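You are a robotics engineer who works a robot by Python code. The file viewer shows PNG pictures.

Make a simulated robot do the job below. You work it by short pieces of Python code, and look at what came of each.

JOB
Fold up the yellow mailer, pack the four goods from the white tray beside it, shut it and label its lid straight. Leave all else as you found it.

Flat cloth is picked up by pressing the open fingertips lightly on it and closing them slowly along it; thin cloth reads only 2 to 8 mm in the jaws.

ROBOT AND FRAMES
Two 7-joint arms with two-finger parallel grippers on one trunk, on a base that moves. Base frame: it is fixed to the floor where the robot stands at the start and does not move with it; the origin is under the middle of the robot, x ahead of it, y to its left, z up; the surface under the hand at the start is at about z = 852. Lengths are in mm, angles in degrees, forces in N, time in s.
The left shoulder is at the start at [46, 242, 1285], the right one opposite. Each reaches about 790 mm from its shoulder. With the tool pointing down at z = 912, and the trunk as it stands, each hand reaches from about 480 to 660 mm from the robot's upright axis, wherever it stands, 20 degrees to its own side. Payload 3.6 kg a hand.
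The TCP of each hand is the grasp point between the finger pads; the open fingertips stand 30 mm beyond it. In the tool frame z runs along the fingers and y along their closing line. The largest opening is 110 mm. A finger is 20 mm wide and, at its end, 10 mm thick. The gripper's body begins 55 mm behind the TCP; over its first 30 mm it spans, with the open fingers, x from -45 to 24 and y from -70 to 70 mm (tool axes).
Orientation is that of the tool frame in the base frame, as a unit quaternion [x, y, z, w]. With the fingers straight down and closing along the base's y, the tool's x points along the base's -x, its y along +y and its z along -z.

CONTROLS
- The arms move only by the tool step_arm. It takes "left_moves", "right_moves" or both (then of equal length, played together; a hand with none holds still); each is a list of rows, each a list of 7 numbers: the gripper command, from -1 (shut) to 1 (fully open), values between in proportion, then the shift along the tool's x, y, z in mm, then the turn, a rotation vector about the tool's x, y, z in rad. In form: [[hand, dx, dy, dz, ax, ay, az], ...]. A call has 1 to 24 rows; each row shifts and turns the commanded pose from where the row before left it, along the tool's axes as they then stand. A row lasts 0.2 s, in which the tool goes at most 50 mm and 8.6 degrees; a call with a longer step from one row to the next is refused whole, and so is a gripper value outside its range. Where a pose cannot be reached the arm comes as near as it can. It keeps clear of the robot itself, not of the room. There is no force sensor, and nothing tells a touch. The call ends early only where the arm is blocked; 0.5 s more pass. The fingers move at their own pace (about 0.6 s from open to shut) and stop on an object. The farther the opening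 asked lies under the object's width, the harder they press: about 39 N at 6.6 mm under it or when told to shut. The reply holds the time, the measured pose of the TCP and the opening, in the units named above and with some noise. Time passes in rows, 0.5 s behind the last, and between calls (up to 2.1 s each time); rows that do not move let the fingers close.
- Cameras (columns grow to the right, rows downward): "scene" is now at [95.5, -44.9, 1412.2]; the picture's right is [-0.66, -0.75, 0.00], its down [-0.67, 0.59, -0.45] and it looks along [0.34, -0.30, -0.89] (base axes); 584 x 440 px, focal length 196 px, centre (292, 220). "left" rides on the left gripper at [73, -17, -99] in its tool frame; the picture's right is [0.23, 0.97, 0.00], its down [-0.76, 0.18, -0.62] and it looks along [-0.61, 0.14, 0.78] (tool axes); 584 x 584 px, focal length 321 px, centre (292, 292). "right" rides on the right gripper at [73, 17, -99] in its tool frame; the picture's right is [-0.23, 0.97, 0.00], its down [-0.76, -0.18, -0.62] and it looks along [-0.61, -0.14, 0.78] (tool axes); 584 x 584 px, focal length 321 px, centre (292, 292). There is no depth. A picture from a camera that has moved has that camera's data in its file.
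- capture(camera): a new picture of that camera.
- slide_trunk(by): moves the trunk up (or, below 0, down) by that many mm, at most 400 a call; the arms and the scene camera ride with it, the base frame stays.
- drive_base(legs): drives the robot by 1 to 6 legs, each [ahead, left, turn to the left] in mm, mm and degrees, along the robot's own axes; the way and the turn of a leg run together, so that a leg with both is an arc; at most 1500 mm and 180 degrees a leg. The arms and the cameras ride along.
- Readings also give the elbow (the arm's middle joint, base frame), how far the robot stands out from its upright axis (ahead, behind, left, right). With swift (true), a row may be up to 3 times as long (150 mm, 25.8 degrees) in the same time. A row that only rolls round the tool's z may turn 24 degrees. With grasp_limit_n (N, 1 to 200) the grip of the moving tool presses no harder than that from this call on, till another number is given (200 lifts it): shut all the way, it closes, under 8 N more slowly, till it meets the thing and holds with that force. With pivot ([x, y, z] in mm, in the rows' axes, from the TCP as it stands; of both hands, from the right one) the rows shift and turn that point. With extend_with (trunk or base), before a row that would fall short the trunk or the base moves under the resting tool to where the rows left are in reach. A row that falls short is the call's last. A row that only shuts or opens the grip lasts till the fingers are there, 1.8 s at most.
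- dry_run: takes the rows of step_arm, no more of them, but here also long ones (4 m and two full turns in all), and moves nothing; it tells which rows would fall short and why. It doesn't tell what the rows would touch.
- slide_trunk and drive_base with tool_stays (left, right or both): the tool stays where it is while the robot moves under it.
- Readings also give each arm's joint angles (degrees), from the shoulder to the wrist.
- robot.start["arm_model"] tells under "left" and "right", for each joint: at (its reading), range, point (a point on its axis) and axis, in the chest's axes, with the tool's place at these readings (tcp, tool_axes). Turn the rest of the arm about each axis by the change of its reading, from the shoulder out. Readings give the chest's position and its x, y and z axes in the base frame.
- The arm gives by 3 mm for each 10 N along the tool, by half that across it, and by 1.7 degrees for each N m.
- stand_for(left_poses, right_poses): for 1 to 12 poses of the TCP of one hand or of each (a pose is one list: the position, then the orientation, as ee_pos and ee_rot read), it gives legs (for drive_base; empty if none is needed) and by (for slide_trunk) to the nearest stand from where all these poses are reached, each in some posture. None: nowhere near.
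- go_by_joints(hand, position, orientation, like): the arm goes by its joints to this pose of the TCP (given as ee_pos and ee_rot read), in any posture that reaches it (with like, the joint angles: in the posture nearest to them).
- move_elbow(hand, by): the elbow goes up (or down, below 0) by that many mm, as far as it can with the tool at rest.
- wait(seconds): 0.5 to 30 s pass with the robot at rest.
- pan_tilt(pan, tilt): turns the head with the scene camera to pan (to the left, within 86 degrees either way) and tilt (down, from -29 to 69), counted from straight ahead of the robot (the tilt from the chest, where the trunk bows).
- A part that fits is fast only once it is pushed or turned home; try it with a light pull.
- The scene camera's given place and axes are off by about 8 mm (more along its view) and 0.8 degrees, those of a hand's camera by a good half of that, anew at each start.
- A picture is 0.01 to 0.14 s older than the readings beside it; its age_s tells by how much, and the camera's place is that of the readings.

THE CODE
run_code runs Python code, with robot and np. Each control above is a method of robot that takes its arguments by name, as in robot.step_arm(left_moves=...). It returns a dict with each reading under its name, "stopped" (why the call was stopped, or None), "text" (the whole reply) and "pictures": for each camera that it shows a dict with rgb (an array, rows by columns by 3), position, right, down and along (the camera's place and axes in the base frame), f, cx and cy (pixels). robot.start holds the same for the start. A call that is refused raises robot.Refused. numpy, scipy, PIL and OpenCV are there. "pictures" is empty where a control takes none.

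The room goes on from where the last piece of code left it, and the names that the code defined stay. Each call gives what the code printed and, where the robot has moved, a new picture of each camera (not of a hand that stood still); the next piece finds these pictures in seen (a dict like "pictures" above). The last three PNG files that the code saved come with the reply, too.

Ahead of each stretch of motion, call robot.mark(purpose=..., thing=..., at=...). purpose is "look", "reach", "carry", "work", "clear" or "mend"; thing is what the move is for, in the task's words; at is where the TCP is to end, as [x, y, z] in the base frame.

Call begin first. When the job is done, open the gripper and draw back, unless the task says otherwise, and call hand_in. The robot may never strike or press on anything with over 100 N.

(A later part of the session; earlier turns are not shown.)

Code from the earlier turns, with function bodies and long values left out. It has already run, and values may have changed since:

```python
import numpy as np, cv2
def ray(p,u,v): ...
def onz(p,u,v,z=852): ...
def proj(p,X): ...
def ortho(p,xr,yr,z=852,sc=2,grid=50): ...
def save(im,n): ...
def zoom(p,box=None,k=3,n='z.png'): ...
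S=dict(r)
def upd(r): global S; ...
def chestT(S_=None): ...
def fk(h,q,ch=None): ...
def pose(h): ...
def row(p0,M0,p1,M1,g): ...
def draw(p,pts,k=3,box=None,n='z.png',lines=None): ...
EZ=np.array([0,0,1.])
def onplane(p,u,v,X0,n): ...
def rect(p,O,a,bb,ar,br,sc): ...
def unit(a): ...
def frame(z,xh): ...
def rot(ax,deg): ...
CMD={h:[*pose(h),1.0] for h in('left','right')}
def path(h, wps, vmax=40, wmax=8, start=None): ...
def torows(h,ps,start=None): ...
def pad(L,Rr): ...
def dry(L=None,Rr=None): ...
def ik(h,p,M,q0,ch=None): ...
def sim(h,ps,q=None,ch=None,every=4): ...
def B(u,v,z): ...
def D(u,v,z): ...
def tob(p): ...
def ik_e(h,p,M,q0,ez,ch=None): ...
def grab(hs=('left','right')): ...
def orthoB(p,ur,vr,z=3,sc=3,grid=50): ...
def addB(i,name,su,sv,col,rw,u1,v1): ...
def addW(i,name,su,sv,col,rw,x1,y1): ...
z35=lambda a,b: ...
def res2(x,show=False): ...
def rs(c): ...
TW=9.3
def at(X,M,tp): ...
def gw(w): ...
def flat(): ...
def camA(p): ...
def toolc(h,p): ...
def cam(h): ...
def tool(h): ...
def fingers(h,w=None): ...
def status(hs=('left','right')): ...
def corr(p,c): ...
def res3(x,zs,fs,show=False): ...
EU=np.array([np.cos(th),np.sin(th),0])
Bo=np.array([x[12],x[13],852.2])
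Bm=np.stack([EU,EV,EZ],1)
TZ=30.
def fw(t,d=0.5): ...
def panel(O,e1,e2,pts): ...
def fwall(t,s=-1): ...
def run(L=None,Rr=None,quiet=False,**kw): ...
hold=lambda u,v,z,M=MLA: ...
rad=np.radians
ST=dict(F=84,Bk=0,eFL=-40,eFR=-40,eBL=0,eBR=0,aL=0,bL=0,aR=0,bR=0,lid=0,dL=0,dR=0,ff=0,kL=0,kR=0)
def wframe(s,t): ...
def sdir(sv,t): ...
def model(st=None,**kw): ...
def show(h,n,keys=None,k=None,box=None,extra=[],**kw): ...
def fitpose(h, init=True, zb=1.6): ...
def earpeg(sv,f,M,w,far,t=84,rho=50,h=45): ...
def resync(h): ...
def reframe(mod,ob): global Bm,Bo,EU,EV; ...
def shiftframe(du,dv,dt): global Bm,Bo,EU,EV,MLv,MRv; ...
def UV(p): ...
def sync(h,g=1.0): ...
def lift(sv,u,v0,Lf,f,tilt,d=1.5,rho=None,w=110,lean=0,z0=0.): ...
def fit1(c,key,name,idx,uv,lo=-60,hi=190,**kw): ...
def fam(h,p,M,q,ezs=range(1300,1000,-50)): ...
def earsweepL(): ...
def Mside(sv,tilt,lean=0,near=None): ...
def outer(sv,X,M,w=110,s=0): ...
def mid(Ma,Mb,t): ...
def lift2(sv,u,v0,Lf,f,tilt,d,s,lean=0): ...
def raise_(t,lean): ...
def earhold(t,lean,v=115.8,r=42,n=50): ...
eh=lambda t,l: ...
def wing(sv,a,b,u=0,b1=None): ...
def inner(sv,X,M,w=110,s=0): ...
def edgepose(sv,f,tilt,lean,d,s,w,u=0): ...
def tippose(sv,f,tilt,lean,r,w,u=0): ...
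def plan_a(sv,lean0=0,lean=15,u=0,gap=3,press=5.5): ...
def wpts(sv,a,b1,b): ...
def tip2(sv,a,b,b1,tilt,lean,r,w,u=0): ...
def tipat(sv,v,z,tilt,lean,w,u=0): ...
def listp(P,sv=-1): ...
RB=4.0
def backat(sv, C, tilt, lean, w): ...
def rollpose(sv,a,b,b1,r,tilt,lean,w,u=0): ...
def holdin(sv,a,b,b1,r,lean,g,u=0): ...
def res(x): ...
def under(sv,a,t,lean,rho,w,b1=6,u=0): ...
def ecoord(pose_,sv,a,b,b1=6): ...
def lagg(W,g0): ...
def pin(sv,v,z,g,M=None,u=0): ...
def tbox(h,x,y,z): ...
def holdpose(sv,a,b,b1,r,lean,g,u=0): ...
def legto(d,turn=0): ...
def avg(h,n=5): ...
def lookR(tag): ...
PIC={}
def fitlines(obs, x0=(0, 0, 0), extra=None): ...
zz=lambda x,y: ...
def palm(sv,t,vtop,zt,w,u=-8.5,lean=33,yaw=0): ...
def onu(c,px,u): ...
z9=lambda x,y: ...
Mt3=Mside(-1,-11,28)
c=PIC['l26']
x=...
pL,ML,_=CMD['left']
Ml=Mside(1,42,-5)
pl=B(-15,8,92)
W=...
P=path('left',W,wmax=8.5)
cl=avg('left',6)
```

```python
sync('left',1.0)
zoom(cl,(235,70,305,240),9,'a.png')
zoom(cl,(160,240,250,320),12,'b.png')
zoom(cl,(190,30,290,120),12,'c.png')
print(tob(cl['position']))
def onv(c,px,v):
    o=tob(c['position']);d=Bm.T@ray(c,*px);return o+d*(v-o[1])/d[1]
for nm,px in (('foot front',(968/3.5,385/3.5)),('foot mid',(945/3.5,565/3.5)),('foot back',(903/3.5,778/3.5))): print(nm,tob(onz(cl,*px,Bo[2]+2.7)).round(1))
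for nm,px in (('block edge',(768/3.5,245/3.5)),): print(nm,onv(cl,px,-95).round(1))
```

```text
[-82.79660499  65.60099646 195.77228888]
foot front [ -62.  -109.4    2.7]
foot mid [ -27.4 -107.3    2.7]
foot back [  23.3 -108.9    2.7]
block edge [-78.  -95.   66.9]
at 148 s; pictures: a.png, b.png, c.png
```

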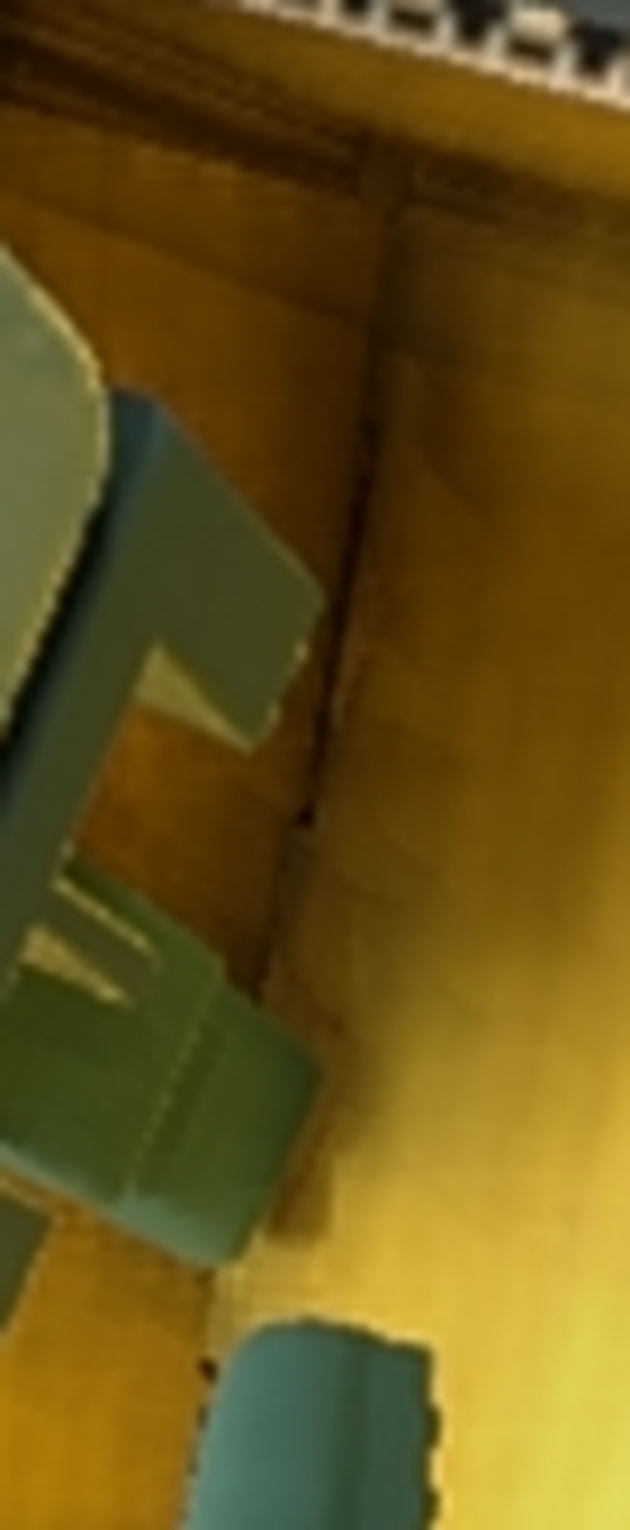

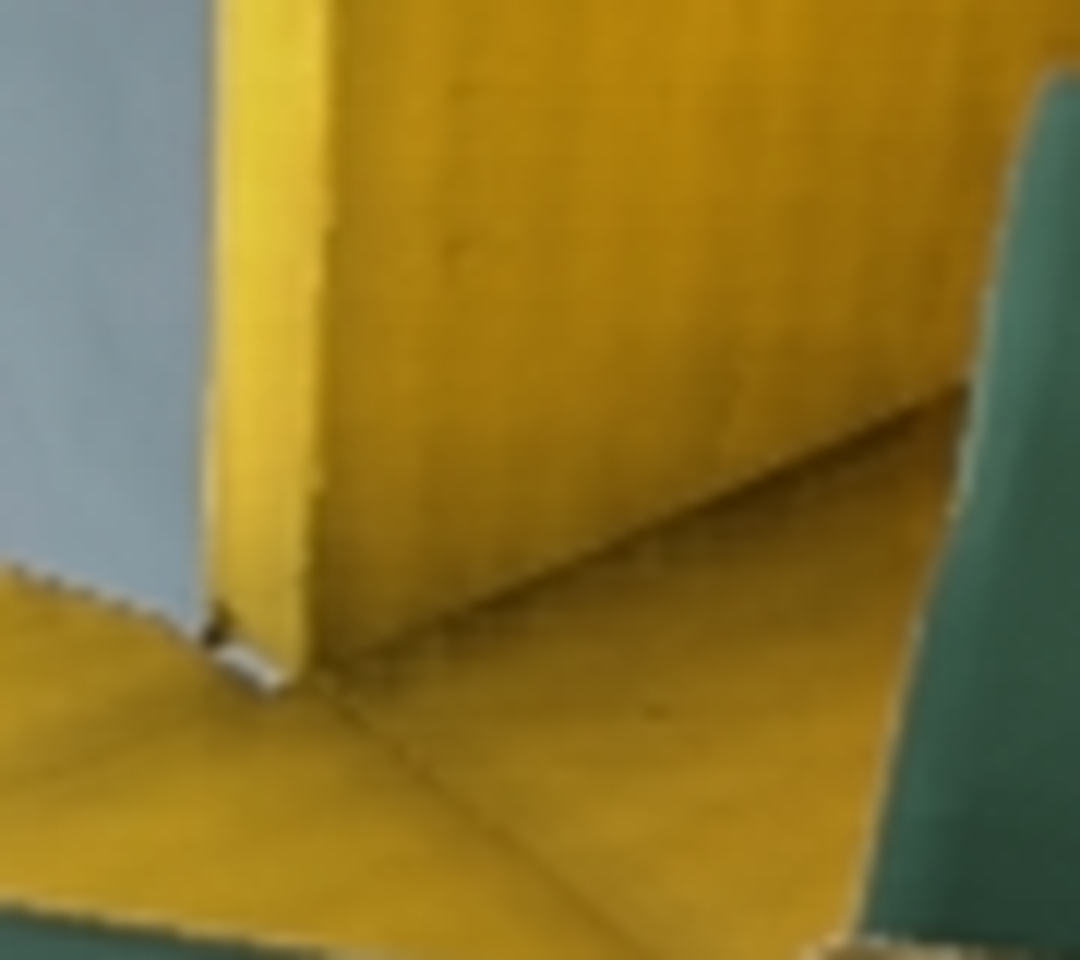

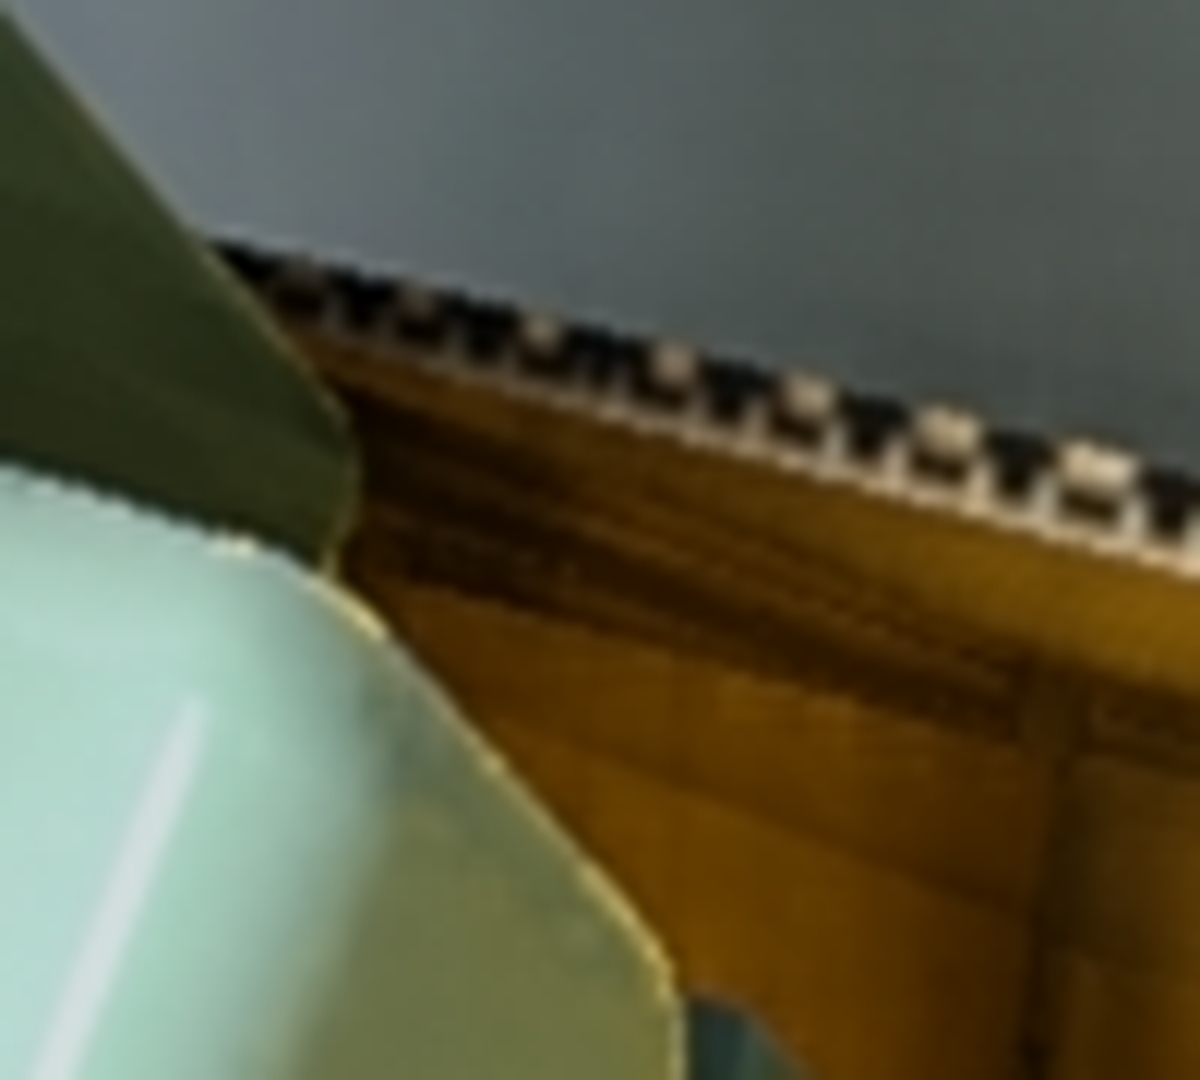

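```python
p,M=tool('right');o=M.T@(np.array(cl['position'])-p)
for nm,px in (('block low corner',(190+352/12,30+440/12)),('block bottom inner',(190+330/12,30+575/12)),('block upper corner',(612/3.5,45/3.5)),('rail low corner',(947/3.5,475/3.5)),('rail far corner',(818/3.5,770/3.5)),('tip corner',(947/3.5,660/3.5))):
    d=M.T@ray(cl,*px)
    print(nm,[(y,(o+d*(y-o[1])/d[1]).round(1).tolist(),tob(p+M@(o+d*(y-o[1])/d[1])).round(1).tolist()) for y in((-12,-18,-24) if 'block' in nm else (-53,-57) if 'rail' in nm else (-18,))])
status()
```

```text
block low corner [(-12, [-46.6, -12.0, -57.8], [-79.4, -95.2, 66.9]), (-18, [-43.8, -18.0, -64.1], [-79.5, -88.1, 72.6]), (-24, [-41.0, -24.0, -70.4], [-79.7, -81.0, 78.3])]
block bottom inner [(-12, [-41.8, -12.0, -56.1], [-74.3, -95.2, 67.5]), (-18, [-39.2, -18.0, -62.5], [-74.7, -88.1, 73.2]), (-24, [-36.6, -24.0, -68.8], [-75.1, -81.0, 78.9])]
block upper corner [(-12, [-46.7, -12.0, -91.4], [-94.3, -89.6, 96.5]), (-18, [-43.9, -18.0, -96.2], [-93.8, -82.7, 100.9]), (-24, [-41.1, -24.0, -101.0], [-93.3, -75.9, 105.3])]
rail low corner [(-53, [-25.0, -53.0, -52.6], [-56.8, -54.5, 64.5]), (-57, [-23.2, -57.0, -58.8], [-57.9, -49.4, 70.0])]
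rail far corner [(-53, [20.9, -53.0, -52.8], [-15.7, -51.8, 84.7]), (-57, [20.7, -57.0, -59.0], [-18.6, -46.8, 89.4])]
tip corner [(-18, [-11.3, -18.0, 31.9], [-8.1, -102.3, 2.1])]
left tcp [-16.8   7.4  97.7] err [ 0.3  0.6 -0.1] rd [-0.6 -1.1  0.2] ang 0.0 w 22.1 elb [ 290.  277. 1168.] q [  72   19  -93   79 -104   41 -118]
right tcp [ -12.4 -114.    38.4] err [-0.8  0.9 13.4] rd [-1.6 -0.9 13.5] ang 1.8 w 20.2 elb [ 183. -369. 1247.] q [  90   22 -129   84 -140   49   55]
at 148 s; pictures: none, as the robot has not moved
```

```python
def poke(sv,u,v,z,tilt,lean,w=0):
    # lower finger's rounded back corner touches the height z at (u,v); hand comes from the other side (sv = side the hand is on)
    M=Mside(sv,tilt,lean);k=np.sign(M[:,1]@(-EZ)) if abs(M[2,1])>.05 else 1
    return (at(B(u,v,z+RB+TW*np.sin(rad(lean))*np.cos(rad(tilt))),M,(0,k*(w/2+10-RB),TZ-RB)),M,gw(w))
W=[poke(1,25,-60,96,52,6),poke(1,46,-100,90,55,12),poke(1,47,-110.5,83,55,12)]
Wd=[poke(1,47,-111.3,75,55,12),poke(1,47,-112.5,68,55,12)]
P=path('left',W+Wd);listp(P,1);q=sim('left',P,every=2)
def hull(p,M,w,h):
    s=1 if h=='right' else -1;pts=[]
    for xr,yr,zr in(((-24,24),(-57,57),(-55,-100)),((-45,-24),(-16,16),(-60,-97)),((-10,10),(-w/2-18,w/2+18),(30,-55)),((55,93),(17*s-18,17*s+18),(-82,-118)),((20,70),(17*s-10,17*s+10),(-105,-135)),((-42,42),(-42,42),(-100,-150)),((-50,50),(-55,55),(-150,-240))):
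        g=np.array(np.meshgrid(np.linspace(*xr,5),np.linspace(*yr,7),np.linspace(*zr,6))).reshape(3,-1).T;pts.append(g)
    return np.concatenate(pts)@M.T+p
from scipy.spatial import cKDTree
T=cKDTree(hull(*tool('right'),20,'right'))
print([round(T.query(hull(p,M,0,'left'))[0].min(),1) for p,M,g in P])
print('max u',[round(np.max((hull(p,M,0,'left')-Bo)@EU),1) for p,M,g in P])
dry(L=P)
```

```text
[  2.6 -18.3 109.5] w 0 outer [  2.9 -40.2  89. ] inner [  2.9 -40.2  89. ] cam [-91.  32. 179.]
[ 22.3 -43.3 121.2] w 0 outer [ 25.4 -66.8 102.9] inner [ 25.4 -66.8 102.9] cam [-79.   5. 181.]
[ 31.4 -63.  117.9] w 0 outer [ 36.1 -86.8 100.3] inner [ 36.1 -86.8 100.3] cam [-74. -17. 173.]
[ 40.6 -82.6 114.6] w 0 outer [  46.8 -106.6   97.8] inner [  46.8 -106.6   97.8] cam [-68. -40. 165.]
[ 41.6 -93.1 107.6] w 0 outer [  47.8 -117.1   90.8] inner [  47.8 -117.1   90.8] cam [-67. -51. 158.]
[ 41.6 -93.9  99.6] w 0 outer [  47.8 -117.9   82.8] inner [  47.8 -117.9   82.8] cam [-67. -51. 150.]
[ 41.6 -95.1  92.6] w 0 outer [  47.8 -119.1   75.8] inner [  47.8 -119.1   75.8] cam [-67. -53. 143.]
left 1 [  71.   14.  -90.   72. -117.   30. -104.] e 0.0 elbow [ 326.  190. 1160.] wrist [ 393.  -82. 1090.]
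left 3 [  68.    6.  -88.   60. -125.   25.  -97.] e 0.0 elbow [ 308.  149. 1148.] wrist [ 392. -118. 1073.]
left 5 [  67.    2.  -89.   54. -118.   22. -103.] e 0.2 elbow [ 298.  130. 1145.] wrist [ 392. -130. 1059.]
left 6 [  67.    1.  -89.   52. -116.   21. -106.] e 0.0 elbow [ 295.  126. 1142.] wrist [ 393. -131. 1051.]
[np.float64(9.5), np.float64(22.2), np.float64(1.9), np.float64(1.3), np.float64(2.0), np.float64(2.5), np.float64(1.8)]
max u [np.float64(51.2), np.float64(60.8), np.float64(66.5), np.float64(72.1), np.float64(73.1), np.float64(73.1), np.float64(73.1)]
dry 7 every row is in reach
at 148 s; pictures: scene
```

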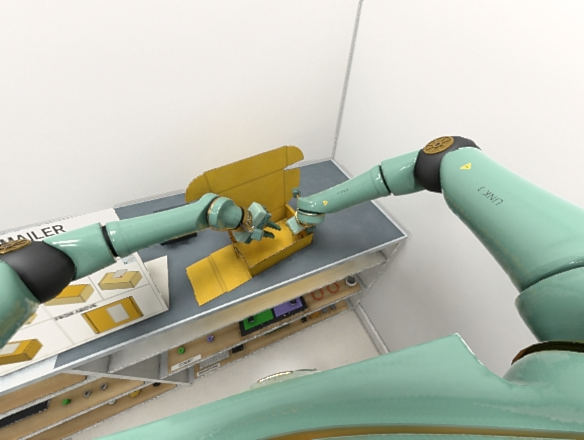

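```python
def hull(p,M,w,h,n=8):
    s=1 if h=='right' else -1;pts=[]
    for xr,yr,zr in(((-24,24),(-57,57),(-55,-100)),((-45,-24),(-16,16),(-60,-97)),((-10,10),(-w/2-10,w/2+10),(30,8)),((-10,10),(-w/2-19,w/2+19),(8,-55)),((55,93),(17*s-18,17*s+18),(-82,-118)),((20,70),(17*s-10,17*s+10),(-105,-135))):
        ax=[np.linspace(*r_,max(2,int(abs(r_[1]-r_[0])/n)+1)) for r_ in(xr,yr,zr)]
        pts.append(np.array(np.meshgrid(*ax)).reshape(3,-1).T)
    for z in np.arange(-100,-245,-n):
        rr=40 if z>-150 else 55;t=np.linspace(0,2*np.pi,32);pts.append(np.c_[rr*np.cos(t),rr*np.sin(t),np.full(32,z)])
    return np.concatenate(pts)@M.T+p
pR,MR_=tool('right');T=cKDTree(hull(pR,MR_,20,'right'))
def poke2(u,v,z,tilt,lean,roll,w=0):
    M=Mside(1,tilt,lean)@rot([0,0,1],roll)
    cs=np.array([(x,y,TZ-RB) for x in(-TW,TW) for y in(-(w/2+10-RB),w/2+10-RB)]);k=np.argmin(cs@M[2])
    return (at(B(u,v,z+RB*0.8),M,cs[k]),M,gw(w))
best=[]
for u in(35,45,55,62):
  for tilt in(40,50,60,70):
    for lean in(0,8,16,24):
      for roll in range(-120,121,20):
        p,M,g=poke2(u,-110.5,74,tilt,lean,roll);H=hull(p,M,0,'left',14);Hb=(H-Bo)@Bm
        body=Hb[((H-p)@M[:,2])<0]
        cl_=min(T.query(H)[0].min(),74-Hb[:,0].max()+4,body[:,2].min()-20, (body[(body[:,0]<-70)|(body[:,1]>105),2].min()-74) if ((body[:,0]<-70)|(body[:,1]>105)).any() else 99)
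        best.append((round(cl_,1),u,tilt,lean,roll))
best.sort(reverse=True)
for b_ in best[:14]:
    p,M,g=poke2(b_[1],-110.5,74,*b_[2:]);q=np.array(S['left_joint angles'])
    for t in np.linspace(0,1,7)[1:]: q,e,pts=ik('left',CMD['left'][0]*(1-t)+p*t,mid(CMD['left'][1],M,t),q)
    print(b_,q.round(0),round(e,1),tob(pts[3]).round(0))
```

```text
(np.float64(8.6), 35, 70, 16, 20) [  56.    5.  -79.   57. -143.    6. -101.] 0.1 [-114.  342.  244.]
(np.float64(6.6), 35, 70, 8, -20) [  53.    3.  -68.   53.  -84.   18. -135.] 0.1 [-125.  338.  233.]
(np.float64(6.5), 35, 70, 16, 0) [  55.    4.  -76.   56. -131.    6.  -96.] 0.1 [-117.  342.  240.]
(np.float64(6.5), 35, 60, 16, 20) [  63.    4.  -86.   59. -145.   18.  -98.] 0.0 [-98. 332. 273.]
(np.float64(4.5), 45, 70, 16, 0) [  59.    4.  -82.   53. -118.    3. -102.] 0.0 [-109.  337.  253.]
(np.float64(4.4), 45, 70, 16, 20) [  59.    4.  -82.   54. -134.    3. -105.] 0.2 [-109.  337.  254.]
(np.float64(4.3), 45, 70, 24, -120) [  36.   -8.  -39.   59. -154.   22.   -3.] 0.0 [-200.  313.  185.]
(np.float64(4.3), 45, 70, 16, -20) [  52.    3.  -71.   56. -129.    9.  -85.] 0.1 [-127.  339.  231.]
(np.float64(4.3), 45, 70, 8, -20) [  53.    1.  -65.   50.  -81.   21. -142.] 0.1 [-127.  331.  235.]
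(np.float64(4.2), 35, 60, 24, 0) [  47.    0.  -59.   61. -164.   30.  -95.] 13.6 [-171.  324.  198.]
(np.float64(4.0), 45, 60, 24, -20) [  42.   -4.  -49.   60. -164.   33.  -89.] 12.0 [-147.  327.  216.]
(np.float64(4.0), 45, 60, 16, 20) [  64.    3.  -87.   56. -139.   16. -102.] 0.0 [-96. 328. 278.]
(np.float64(3.8), 45, 60, 16, 0) [  62.    3.  -82.   55. -135.   18.  -91.] 0.0 [-101.  329.  269.]
(np.float64(3.5), 35, 70, 16, -40) [  49.    2.  -65.   59. -133.   13.  -69.] 0.0 [-138.  341.  219.]
at 148 s; pictures: none, as the robot has not moved
```

```python
M0=Mside(1,0,0)
W=[(B(-12,35,92),Mside(1,20,0),gw(80)),(B(-10,50,55),M0,gw(80)),(B(-10,50,35),M0,gw(80)),(B(-10,50,23.5),M0,gw(80))]
P=path('left',W,wmax=8.5);listp(P,1)
print([round(T.query(hull(p,M,80,'left'))[0].min(),1) for p,M,g in P]);q=sim('left',P,every=3)
robot.mark(purpose='reach',thing='floor of the mailer, to pin it',at=W[-1][0].tolist())
if dry(L=P): run(L=P);status(['right'])
```

```text
[-15.4  16.2  95.9] w 80 outer [-16.7  32.1  48.5] inner [-17.5 -33.7  93.9] cam [-104.   54.  179.]
[-13.7  25.6  93.9] w 80 outer [-14.3  47.4  48.9] inner [-14.8 -23.7  85.6] cam [-104.   51.  179.]
[-12.  35.  92.] w 80 outer [-12.   62.3  50.1] inner [-12.  -12.8  77.5] cam [-105.   48.  178.]
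[-11.3  40.   79.7] w 80 outer [-11.3  72.   41.3] inner [-11.3  -5.8  59.7] cam [-104.   43.  166.]
[-10.7  45.   67.3] w 80 outer [-10.7  81.2  32.9] inner [-10.7   1.8  42.2] cam [-104.   38.  154.]
[-10.  50.  55.] w 80 outer [-10.  90.  25.] inner [-10.  10.  25.] cam [-103.   33.  140.]
[-10.  50.  35.] w 80 outer [-10.  90.   5.] inner [-10.  10.   5.] cam [-103.   33.  120.]
[-10.   50.   23.5] w 80 outer [-10.   90.   -6.5] inner [-10.   10.   -6.5] cam [-103.   33.  108.]
[np.float64(3.5), np.float64(12.8), np.float64(20.9), np.float64(27.9), np.float64(33.8), np.float64(32.7), np.float64(32.7), np.float64(32.9)]
left 2 [  83.   14. -105.   79. -113.   60. -108.] e 0.0 elbow [ 343.  183. 1219.] wrist [ 378.  -88. 1123.]
left 5 [  84.    1. -114.   61. -109.   76. -118.] e 0.0 elbow [ 321.  117. 1220.] wrist [ 380. -138. 1097.]
left 7 [  80.   -1. -114.   56. -109.   74. -120.] e 0.0 elbow [ 311.  110. 1198.] wrist [ 381. -138. 1066.]
dry 8 every row is in reach
left tcp [-9.3 49.9 31.9] err [ 0.7 -0.1  8.4] rd [ 0.3 -1.4  8.3] ang 0.5 w 80.7 elb [ 289.  165. 1203.] q [  81   -1 -114   56 -109   74 -119]
right tcp [ -12.4 -113.9   38.2] err [-0.8  1.  13.2] rd [-1.6 -0.8 13.4] ang 1.9 w 20.2 elb [ 184. -368. 1248.] q [  90   21 -129   83 -140   49   55]
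at 150 s; pictures: scene, left
```

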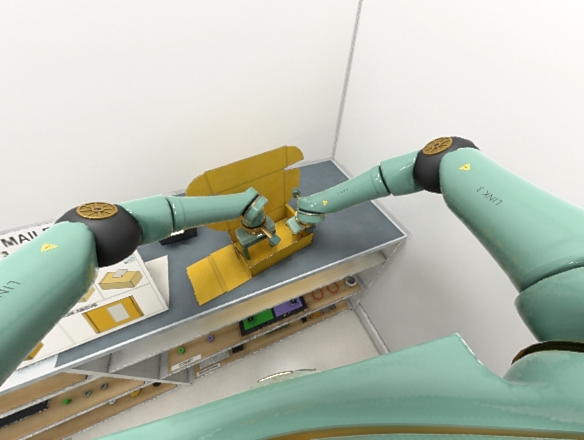

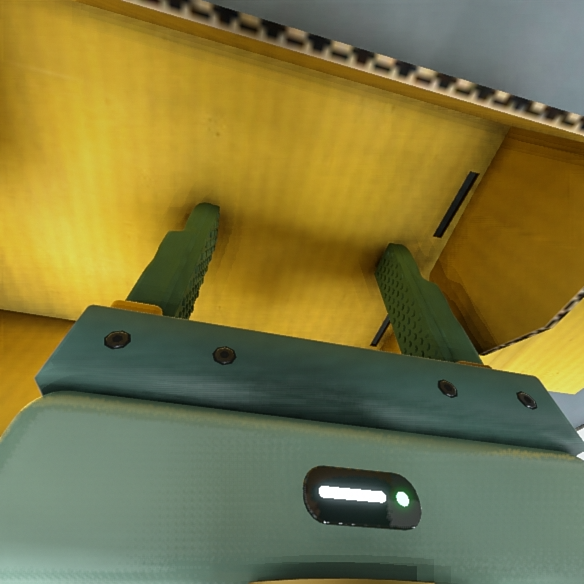

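```python
Mt3=Mside(-1,-11,28)
W=[(B(-11.6,-114.6,40),Mt3,gw(28)),(B(-9,-114,50),Mt3,gw(28)),(B(2,-114,52),Mt3,gw(28)),(B(14,-114,52),Mt3,gw(28)),(B(14,-114.3,51),Mt3,-1),(B(14,-114.5,50),Mt3,-1)]
Wd=[(B(14,-115.2,43),Mt3,-1),(B(14,-115.8,35),Mt3,-1),(B(14,-116,26),Mt3,-1)]
P=path('right',W+Wd)
TL=cKDTree(hull(*tool('left'),80,'left'));print([round(TL.query(hull(p,M,28,'right'))[0].min(),1) for p,M,g in P])
robot.mark(purpose='mend',thing='right inner wall of the mailer',at=B(14,-116,40).tolist())
if dry(Rr=P):
    r=run(Rr=path('right',W),grasp_limit_n=12);lookR('sh')
```

```text
[np.float64(32.8), np.float64(32.1), np.float64(32.5), np.float64(32.7), np.float64(32.7), np.float64(32.8), np.float64(33.1), np.float64(33.7), np.float64(33.9)]
dry 9 every row is in reach
right tcp [  11.  -115.3   52.1] err [-3.  -0.8  2.1] rd [-3.1 -1.3  2.4] ang 0.5 w 20.6 elb [ 186. -360. 1251.] q [  91   19 -129   79 -137   47   52]
[[[19.2, -104.4, 54.5], [33.4, -109.2, 28.5], [17.0, -110.9, 19.9], [2.8, -106.0, 45.9]], [[19.3, -124.6, 58.3], [33.4, -129.5, 32.3], [17.0, -131.1, 23.7], [2.9, -126.3, 49.7]]]
at 152 s; pictures: scene, right, z.png, b.png
```

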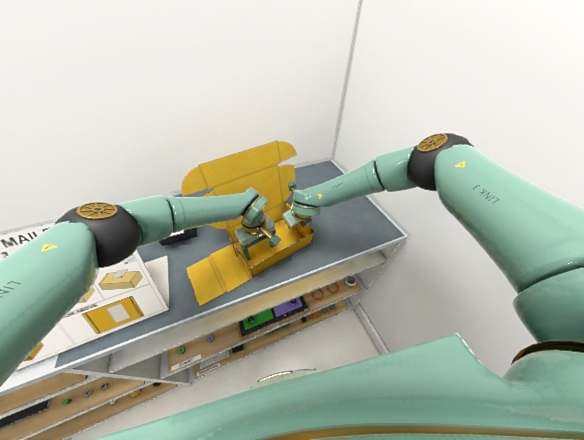

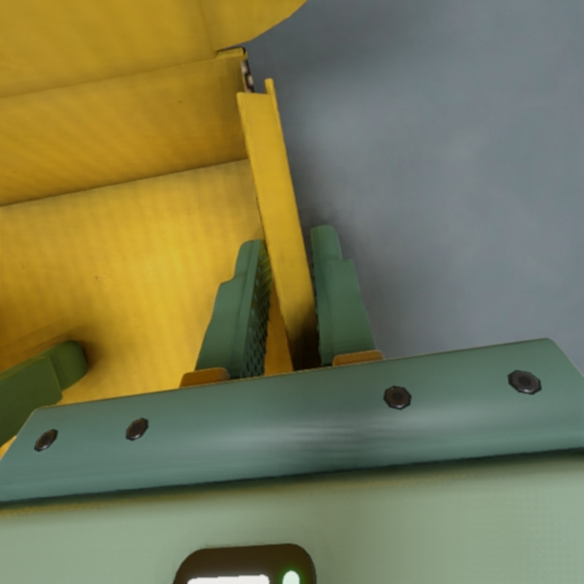

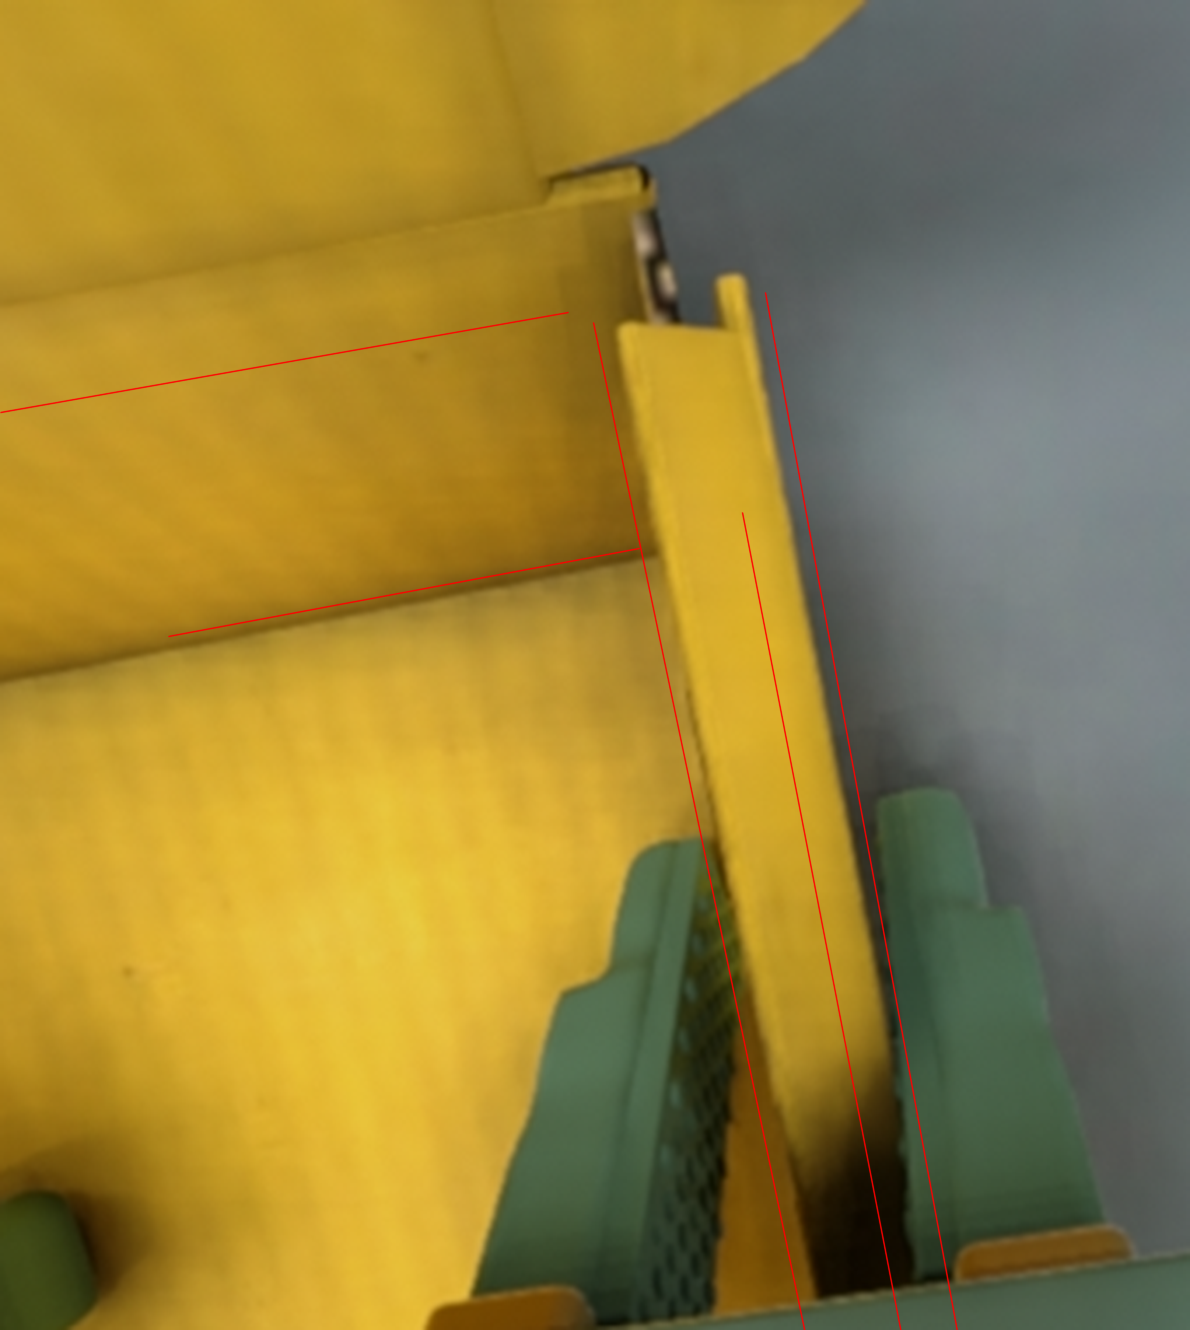

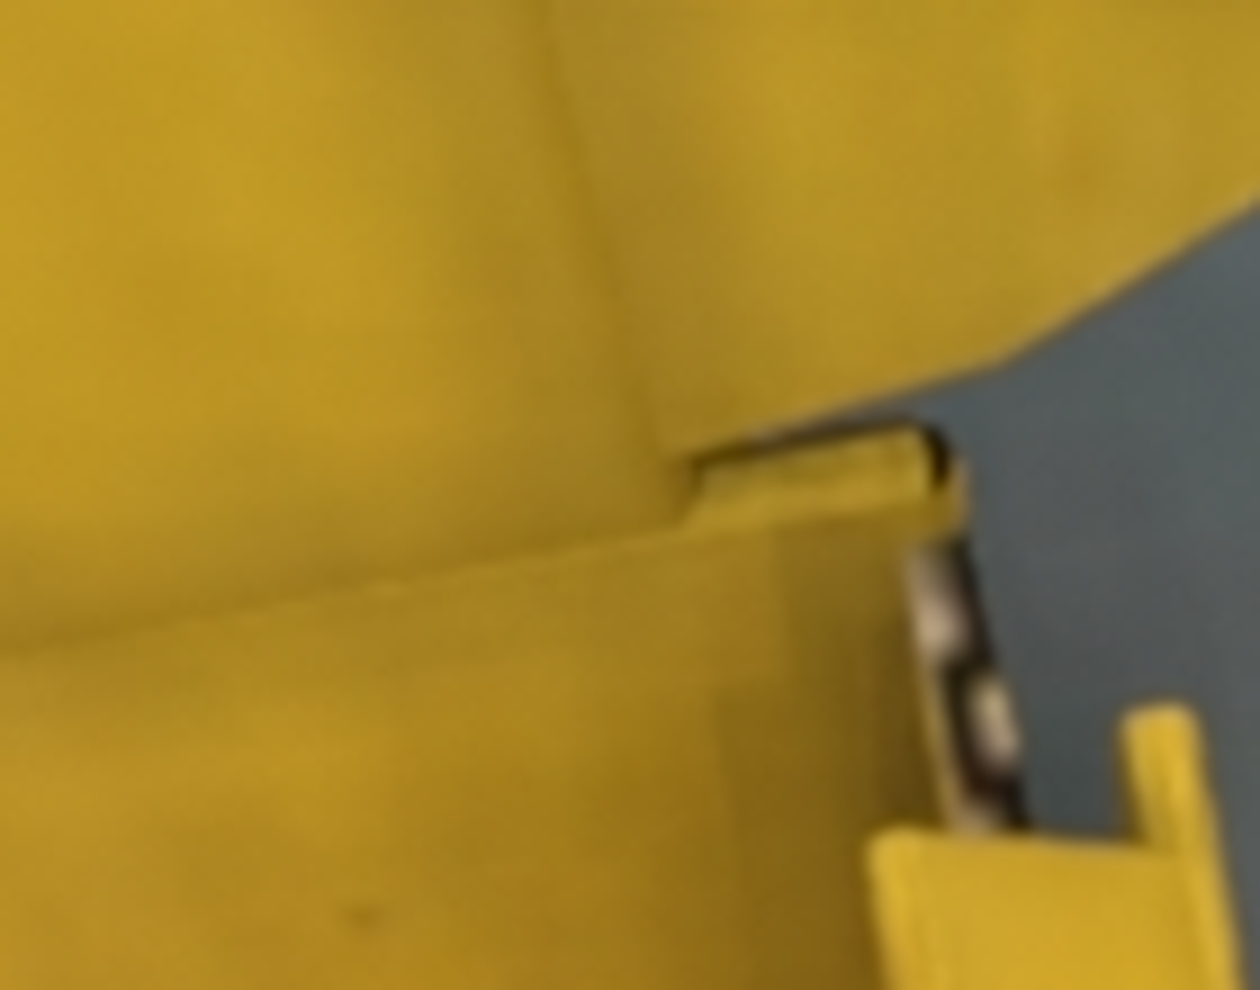

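```python
r=run(Rr=path('right',Wd),grasp_limit_n=14);lookR('sh2')
print([k for k in r if k not in robot.start])
c=PIC['sh2'];zoom(c,(190,30,330,140),9,'b.png')
```

```text
right tcp [  11.4 -114.1   44.3] err [-2.6  1.9 18.3] rd [-2.5  0.6 19.2] ang 1.5 w 21.2 elb [ 190. -355. 1245.] q [  90   19 -128   77 -134   46   49]
[[[19.8, -103.5, 47.2], [33.3, -108.1, 20.8], [16.8, -109.6, 12.5], [3.2, -105.0, 38.9]], [[19.8, -124.4, 50.9], [33.4, -129.0, 24.5], [16.8, -130.5, 16.2], [3.3, -125.9, 42.6]]]
["right joints allow a turn about the tool's z of"]
at 154 s; pictures: scene, right, z.png, b.png
```

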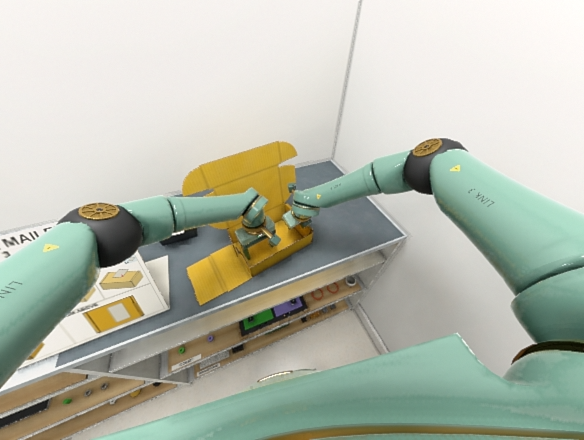

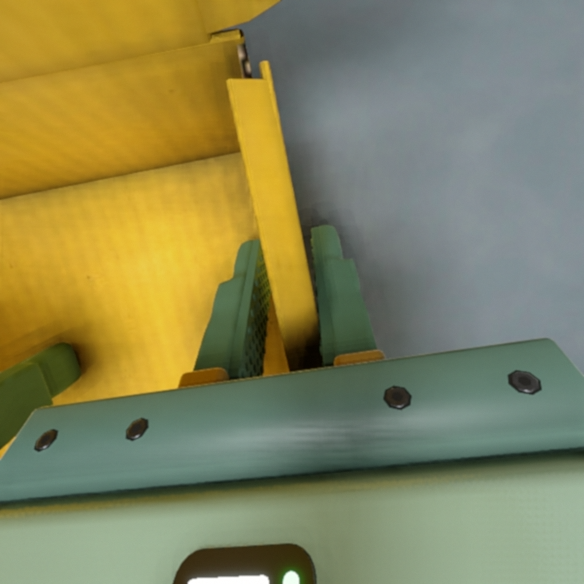

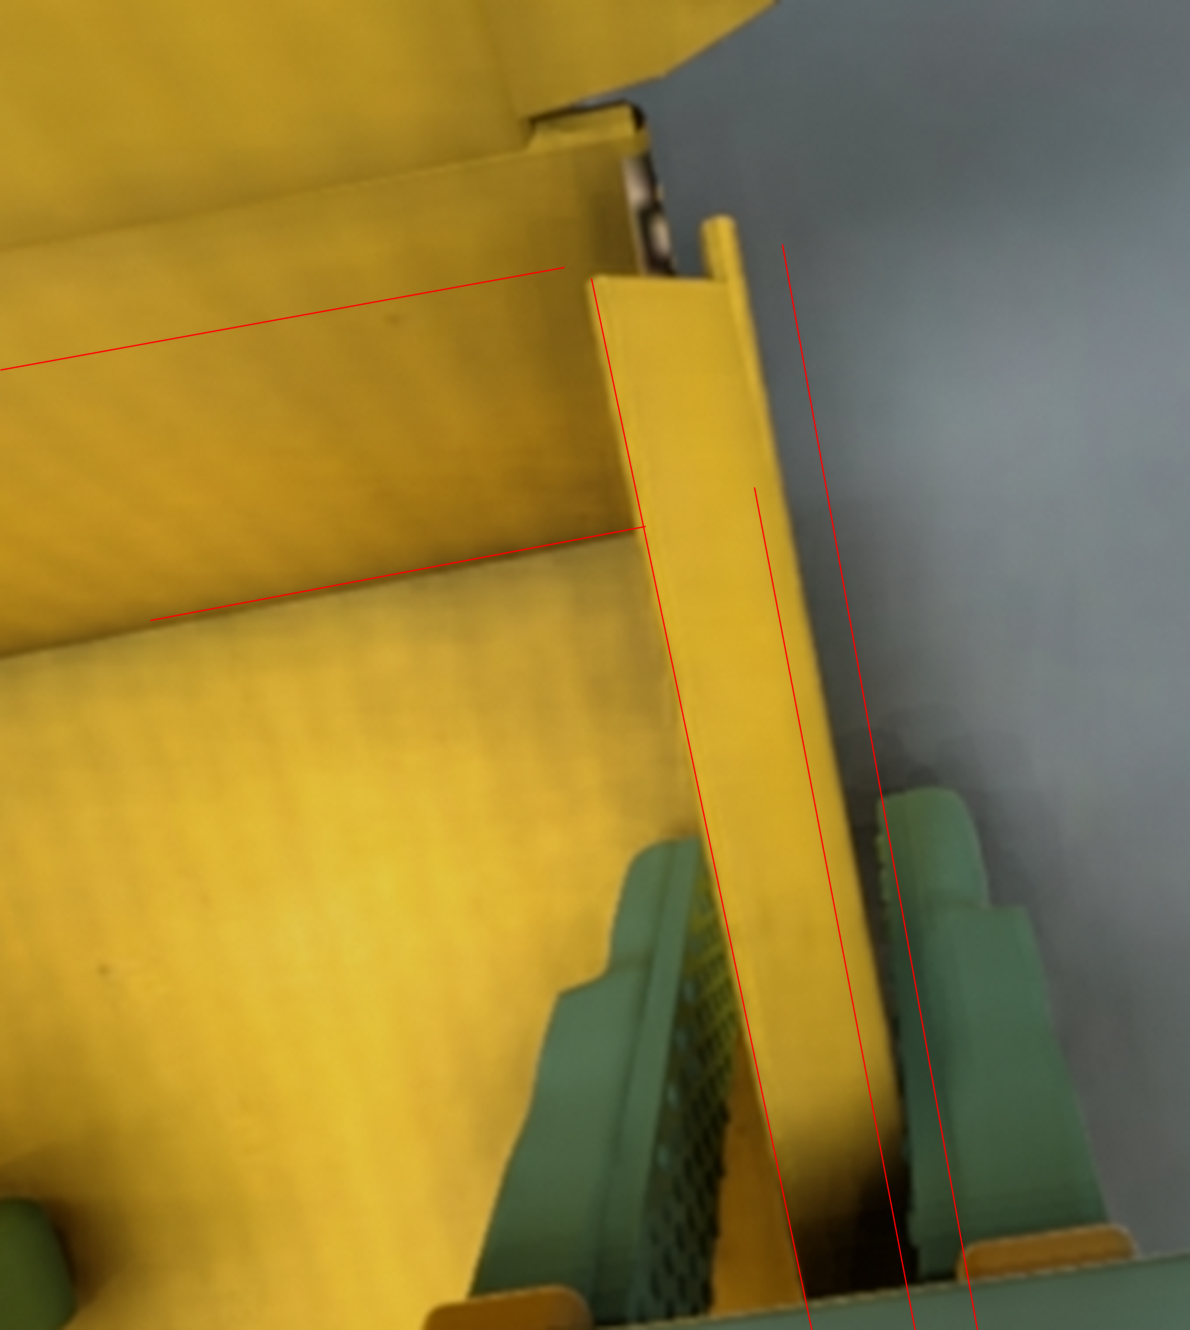

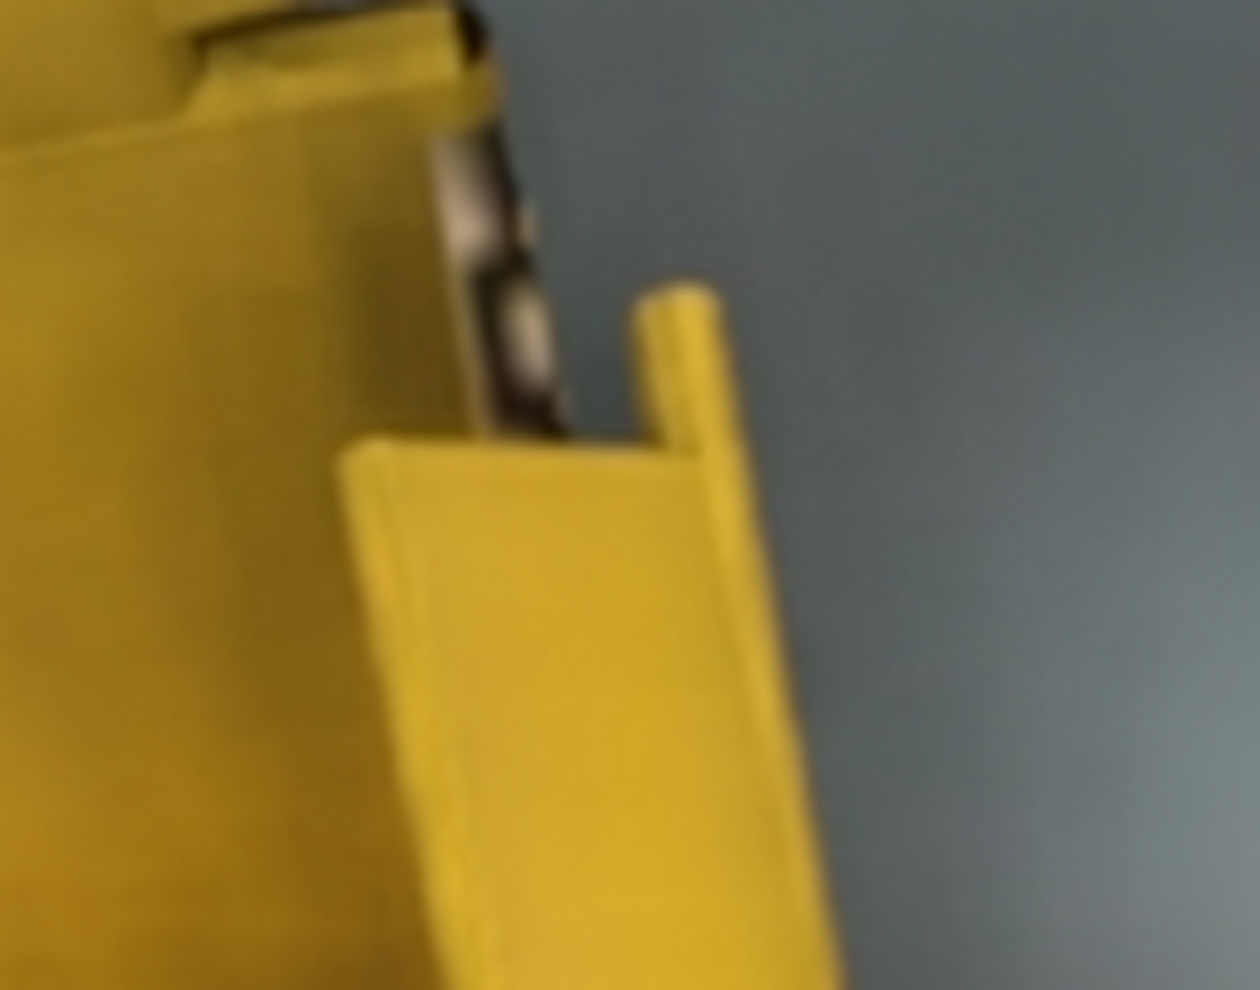

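```python
def meas(c,strip,ear,wallend):
    print(' cam',tob(c['position']).round(1))
    print(' strip end',[onu(c,p,73.5)[1:].round(1).tolist() for p in strip])
    print(' outer wall end',[onu(c,p,77.7)[1:].round(1).tolist() for p in wallend])
    print(' ear',[[tob(onz(c,*p,Bo[2]+z)).round(1).tolist() for p in ear] for z in(70.5,)])
zb=lambda x,y:(190+x/9,30+y/9)
meas(PIC['sh2'],[zb(700,455),zb(375,438),zb(340,462)],[zb(432,145),zb(503,130),zb(482,435),zb(568,435)],[zb(637,305),zb(680,285),zb(720,300)])
meas(PIC['sh'],[z9(1180,850),z9(900,828),z9(868,850)],[z9(905,555),z9(970,540),z9(950,830),z9(1028,830)],[z9(1122,725),z9(1160,703),z9(1197,720)])
for tag,px in(('sh',(128,971)),('sh2',(104,970))): print(tag,tob(onz(PIC[tag],*zz(*px),Bo[2]+2.7)).round(1))
cl=avg('left',3);save(orthoB(cl,(-80,80),(60,200),z=2.7,sc=8,grid=5),'o.png')
```

```text
cam [  34.4 -111.2  164.7]
 strip end [[-118.6, 71.7], [-109.5, 76.2], [-108.4, 75.2]]
 outer wall end [[-117.6, 71.6], [-118.9, 72.3], [-120.1, 71.1]]
 ear [[[83.3, -112.7, 70.5], [83.3, -114.8, 70.5], [75.6, -112.5, 70.5], [75.2, -115.0, 70.5]]]
 cam [  31.8 -110.9  172.9]
 strip end [[-120.6, 70.0], [-111.7, 74.9], [-110.6, 73.9]]
 outer wall end [[-119.5, 69.5], [-120.8, 70.5], [-122.0, 68.9]]
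 ear [[[83.2, -113.6, 70.5], [83.3, -115.8, 70.5], [75.1, -113.3, 70.5], [74.7, -115.8, 70.5]]]
sh [ 30.6 -21.5   2.7]
sh2 [ 31.1 -20.3   2.7]
at 154 s; pictures: o.png
```

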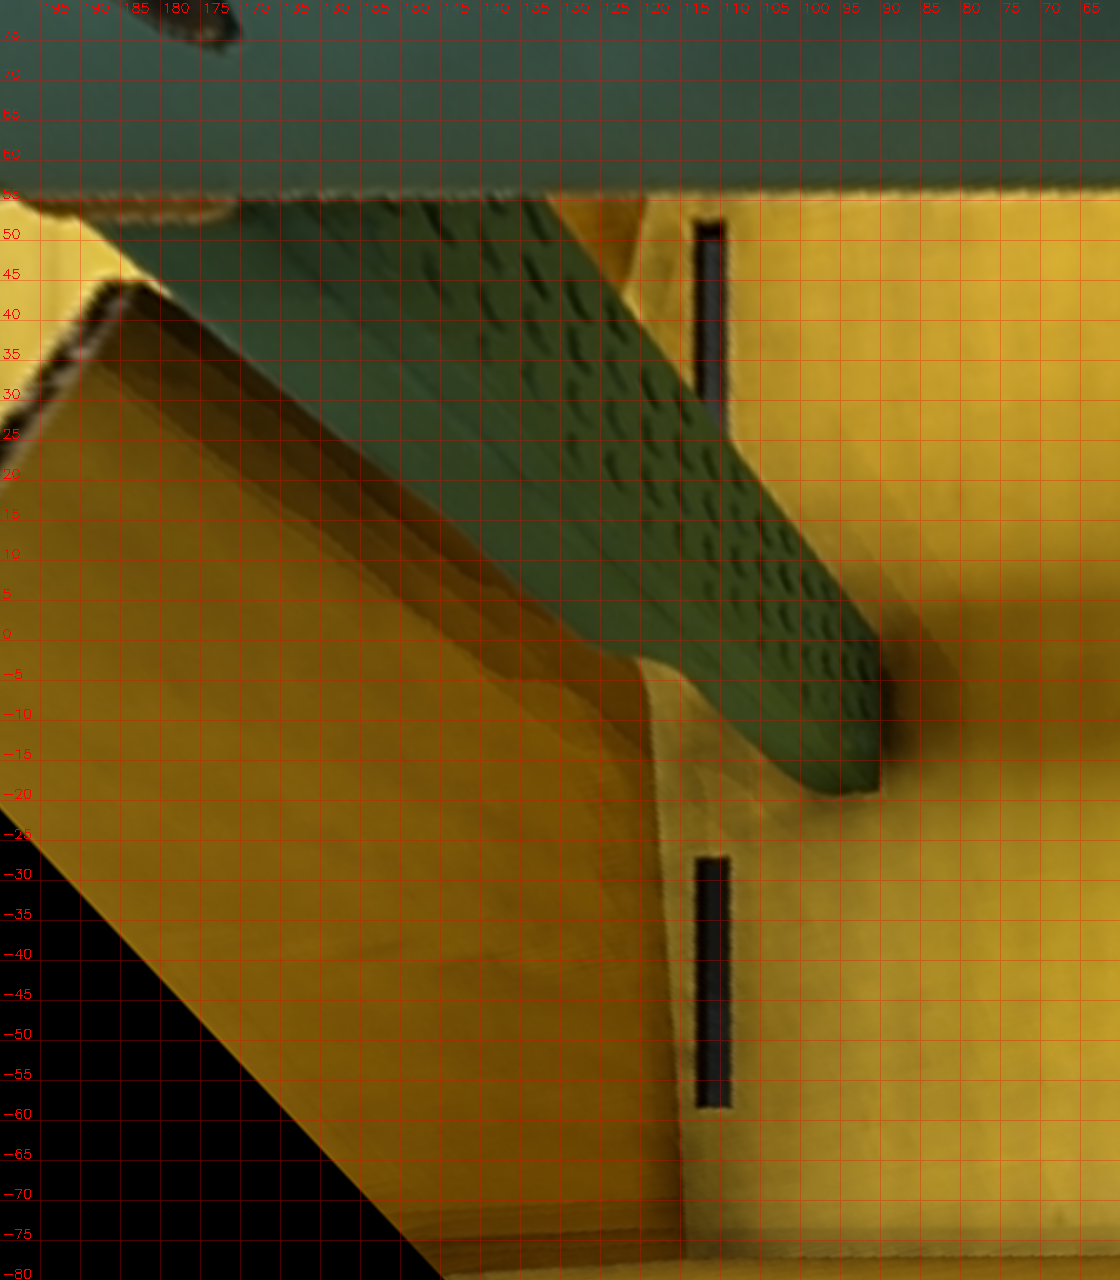

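```python
import inspect
print(ST)
for c in ['scene','left','right']:
    r=robot.capture(camera=c)
    p=r['pictures'][c]
    from PIL import Image
    Image.fromarray(p['rgb']).resize((p['rgb'].shape[1]*2,p['rgb'].shape[0]*2),Image.LANCZOS).save(f'/tmp/{c}.png')
print(r['text'])
```

```text
{'F': 82.5, 'Bk': 91, 'eFL': 90, 'eFR': 91, 'eBL': 90, 'eBR': 86, 'aL': 0, 'bL': 0, 'aR': 90, 'bR': 180, 'lid': 0, 'dL': 0, 'dR': 0, 'ff': 0, 'kL': 0, 'kR': 0}
taken
at 154 s; pictures: scene.png, left.png, right.png
```

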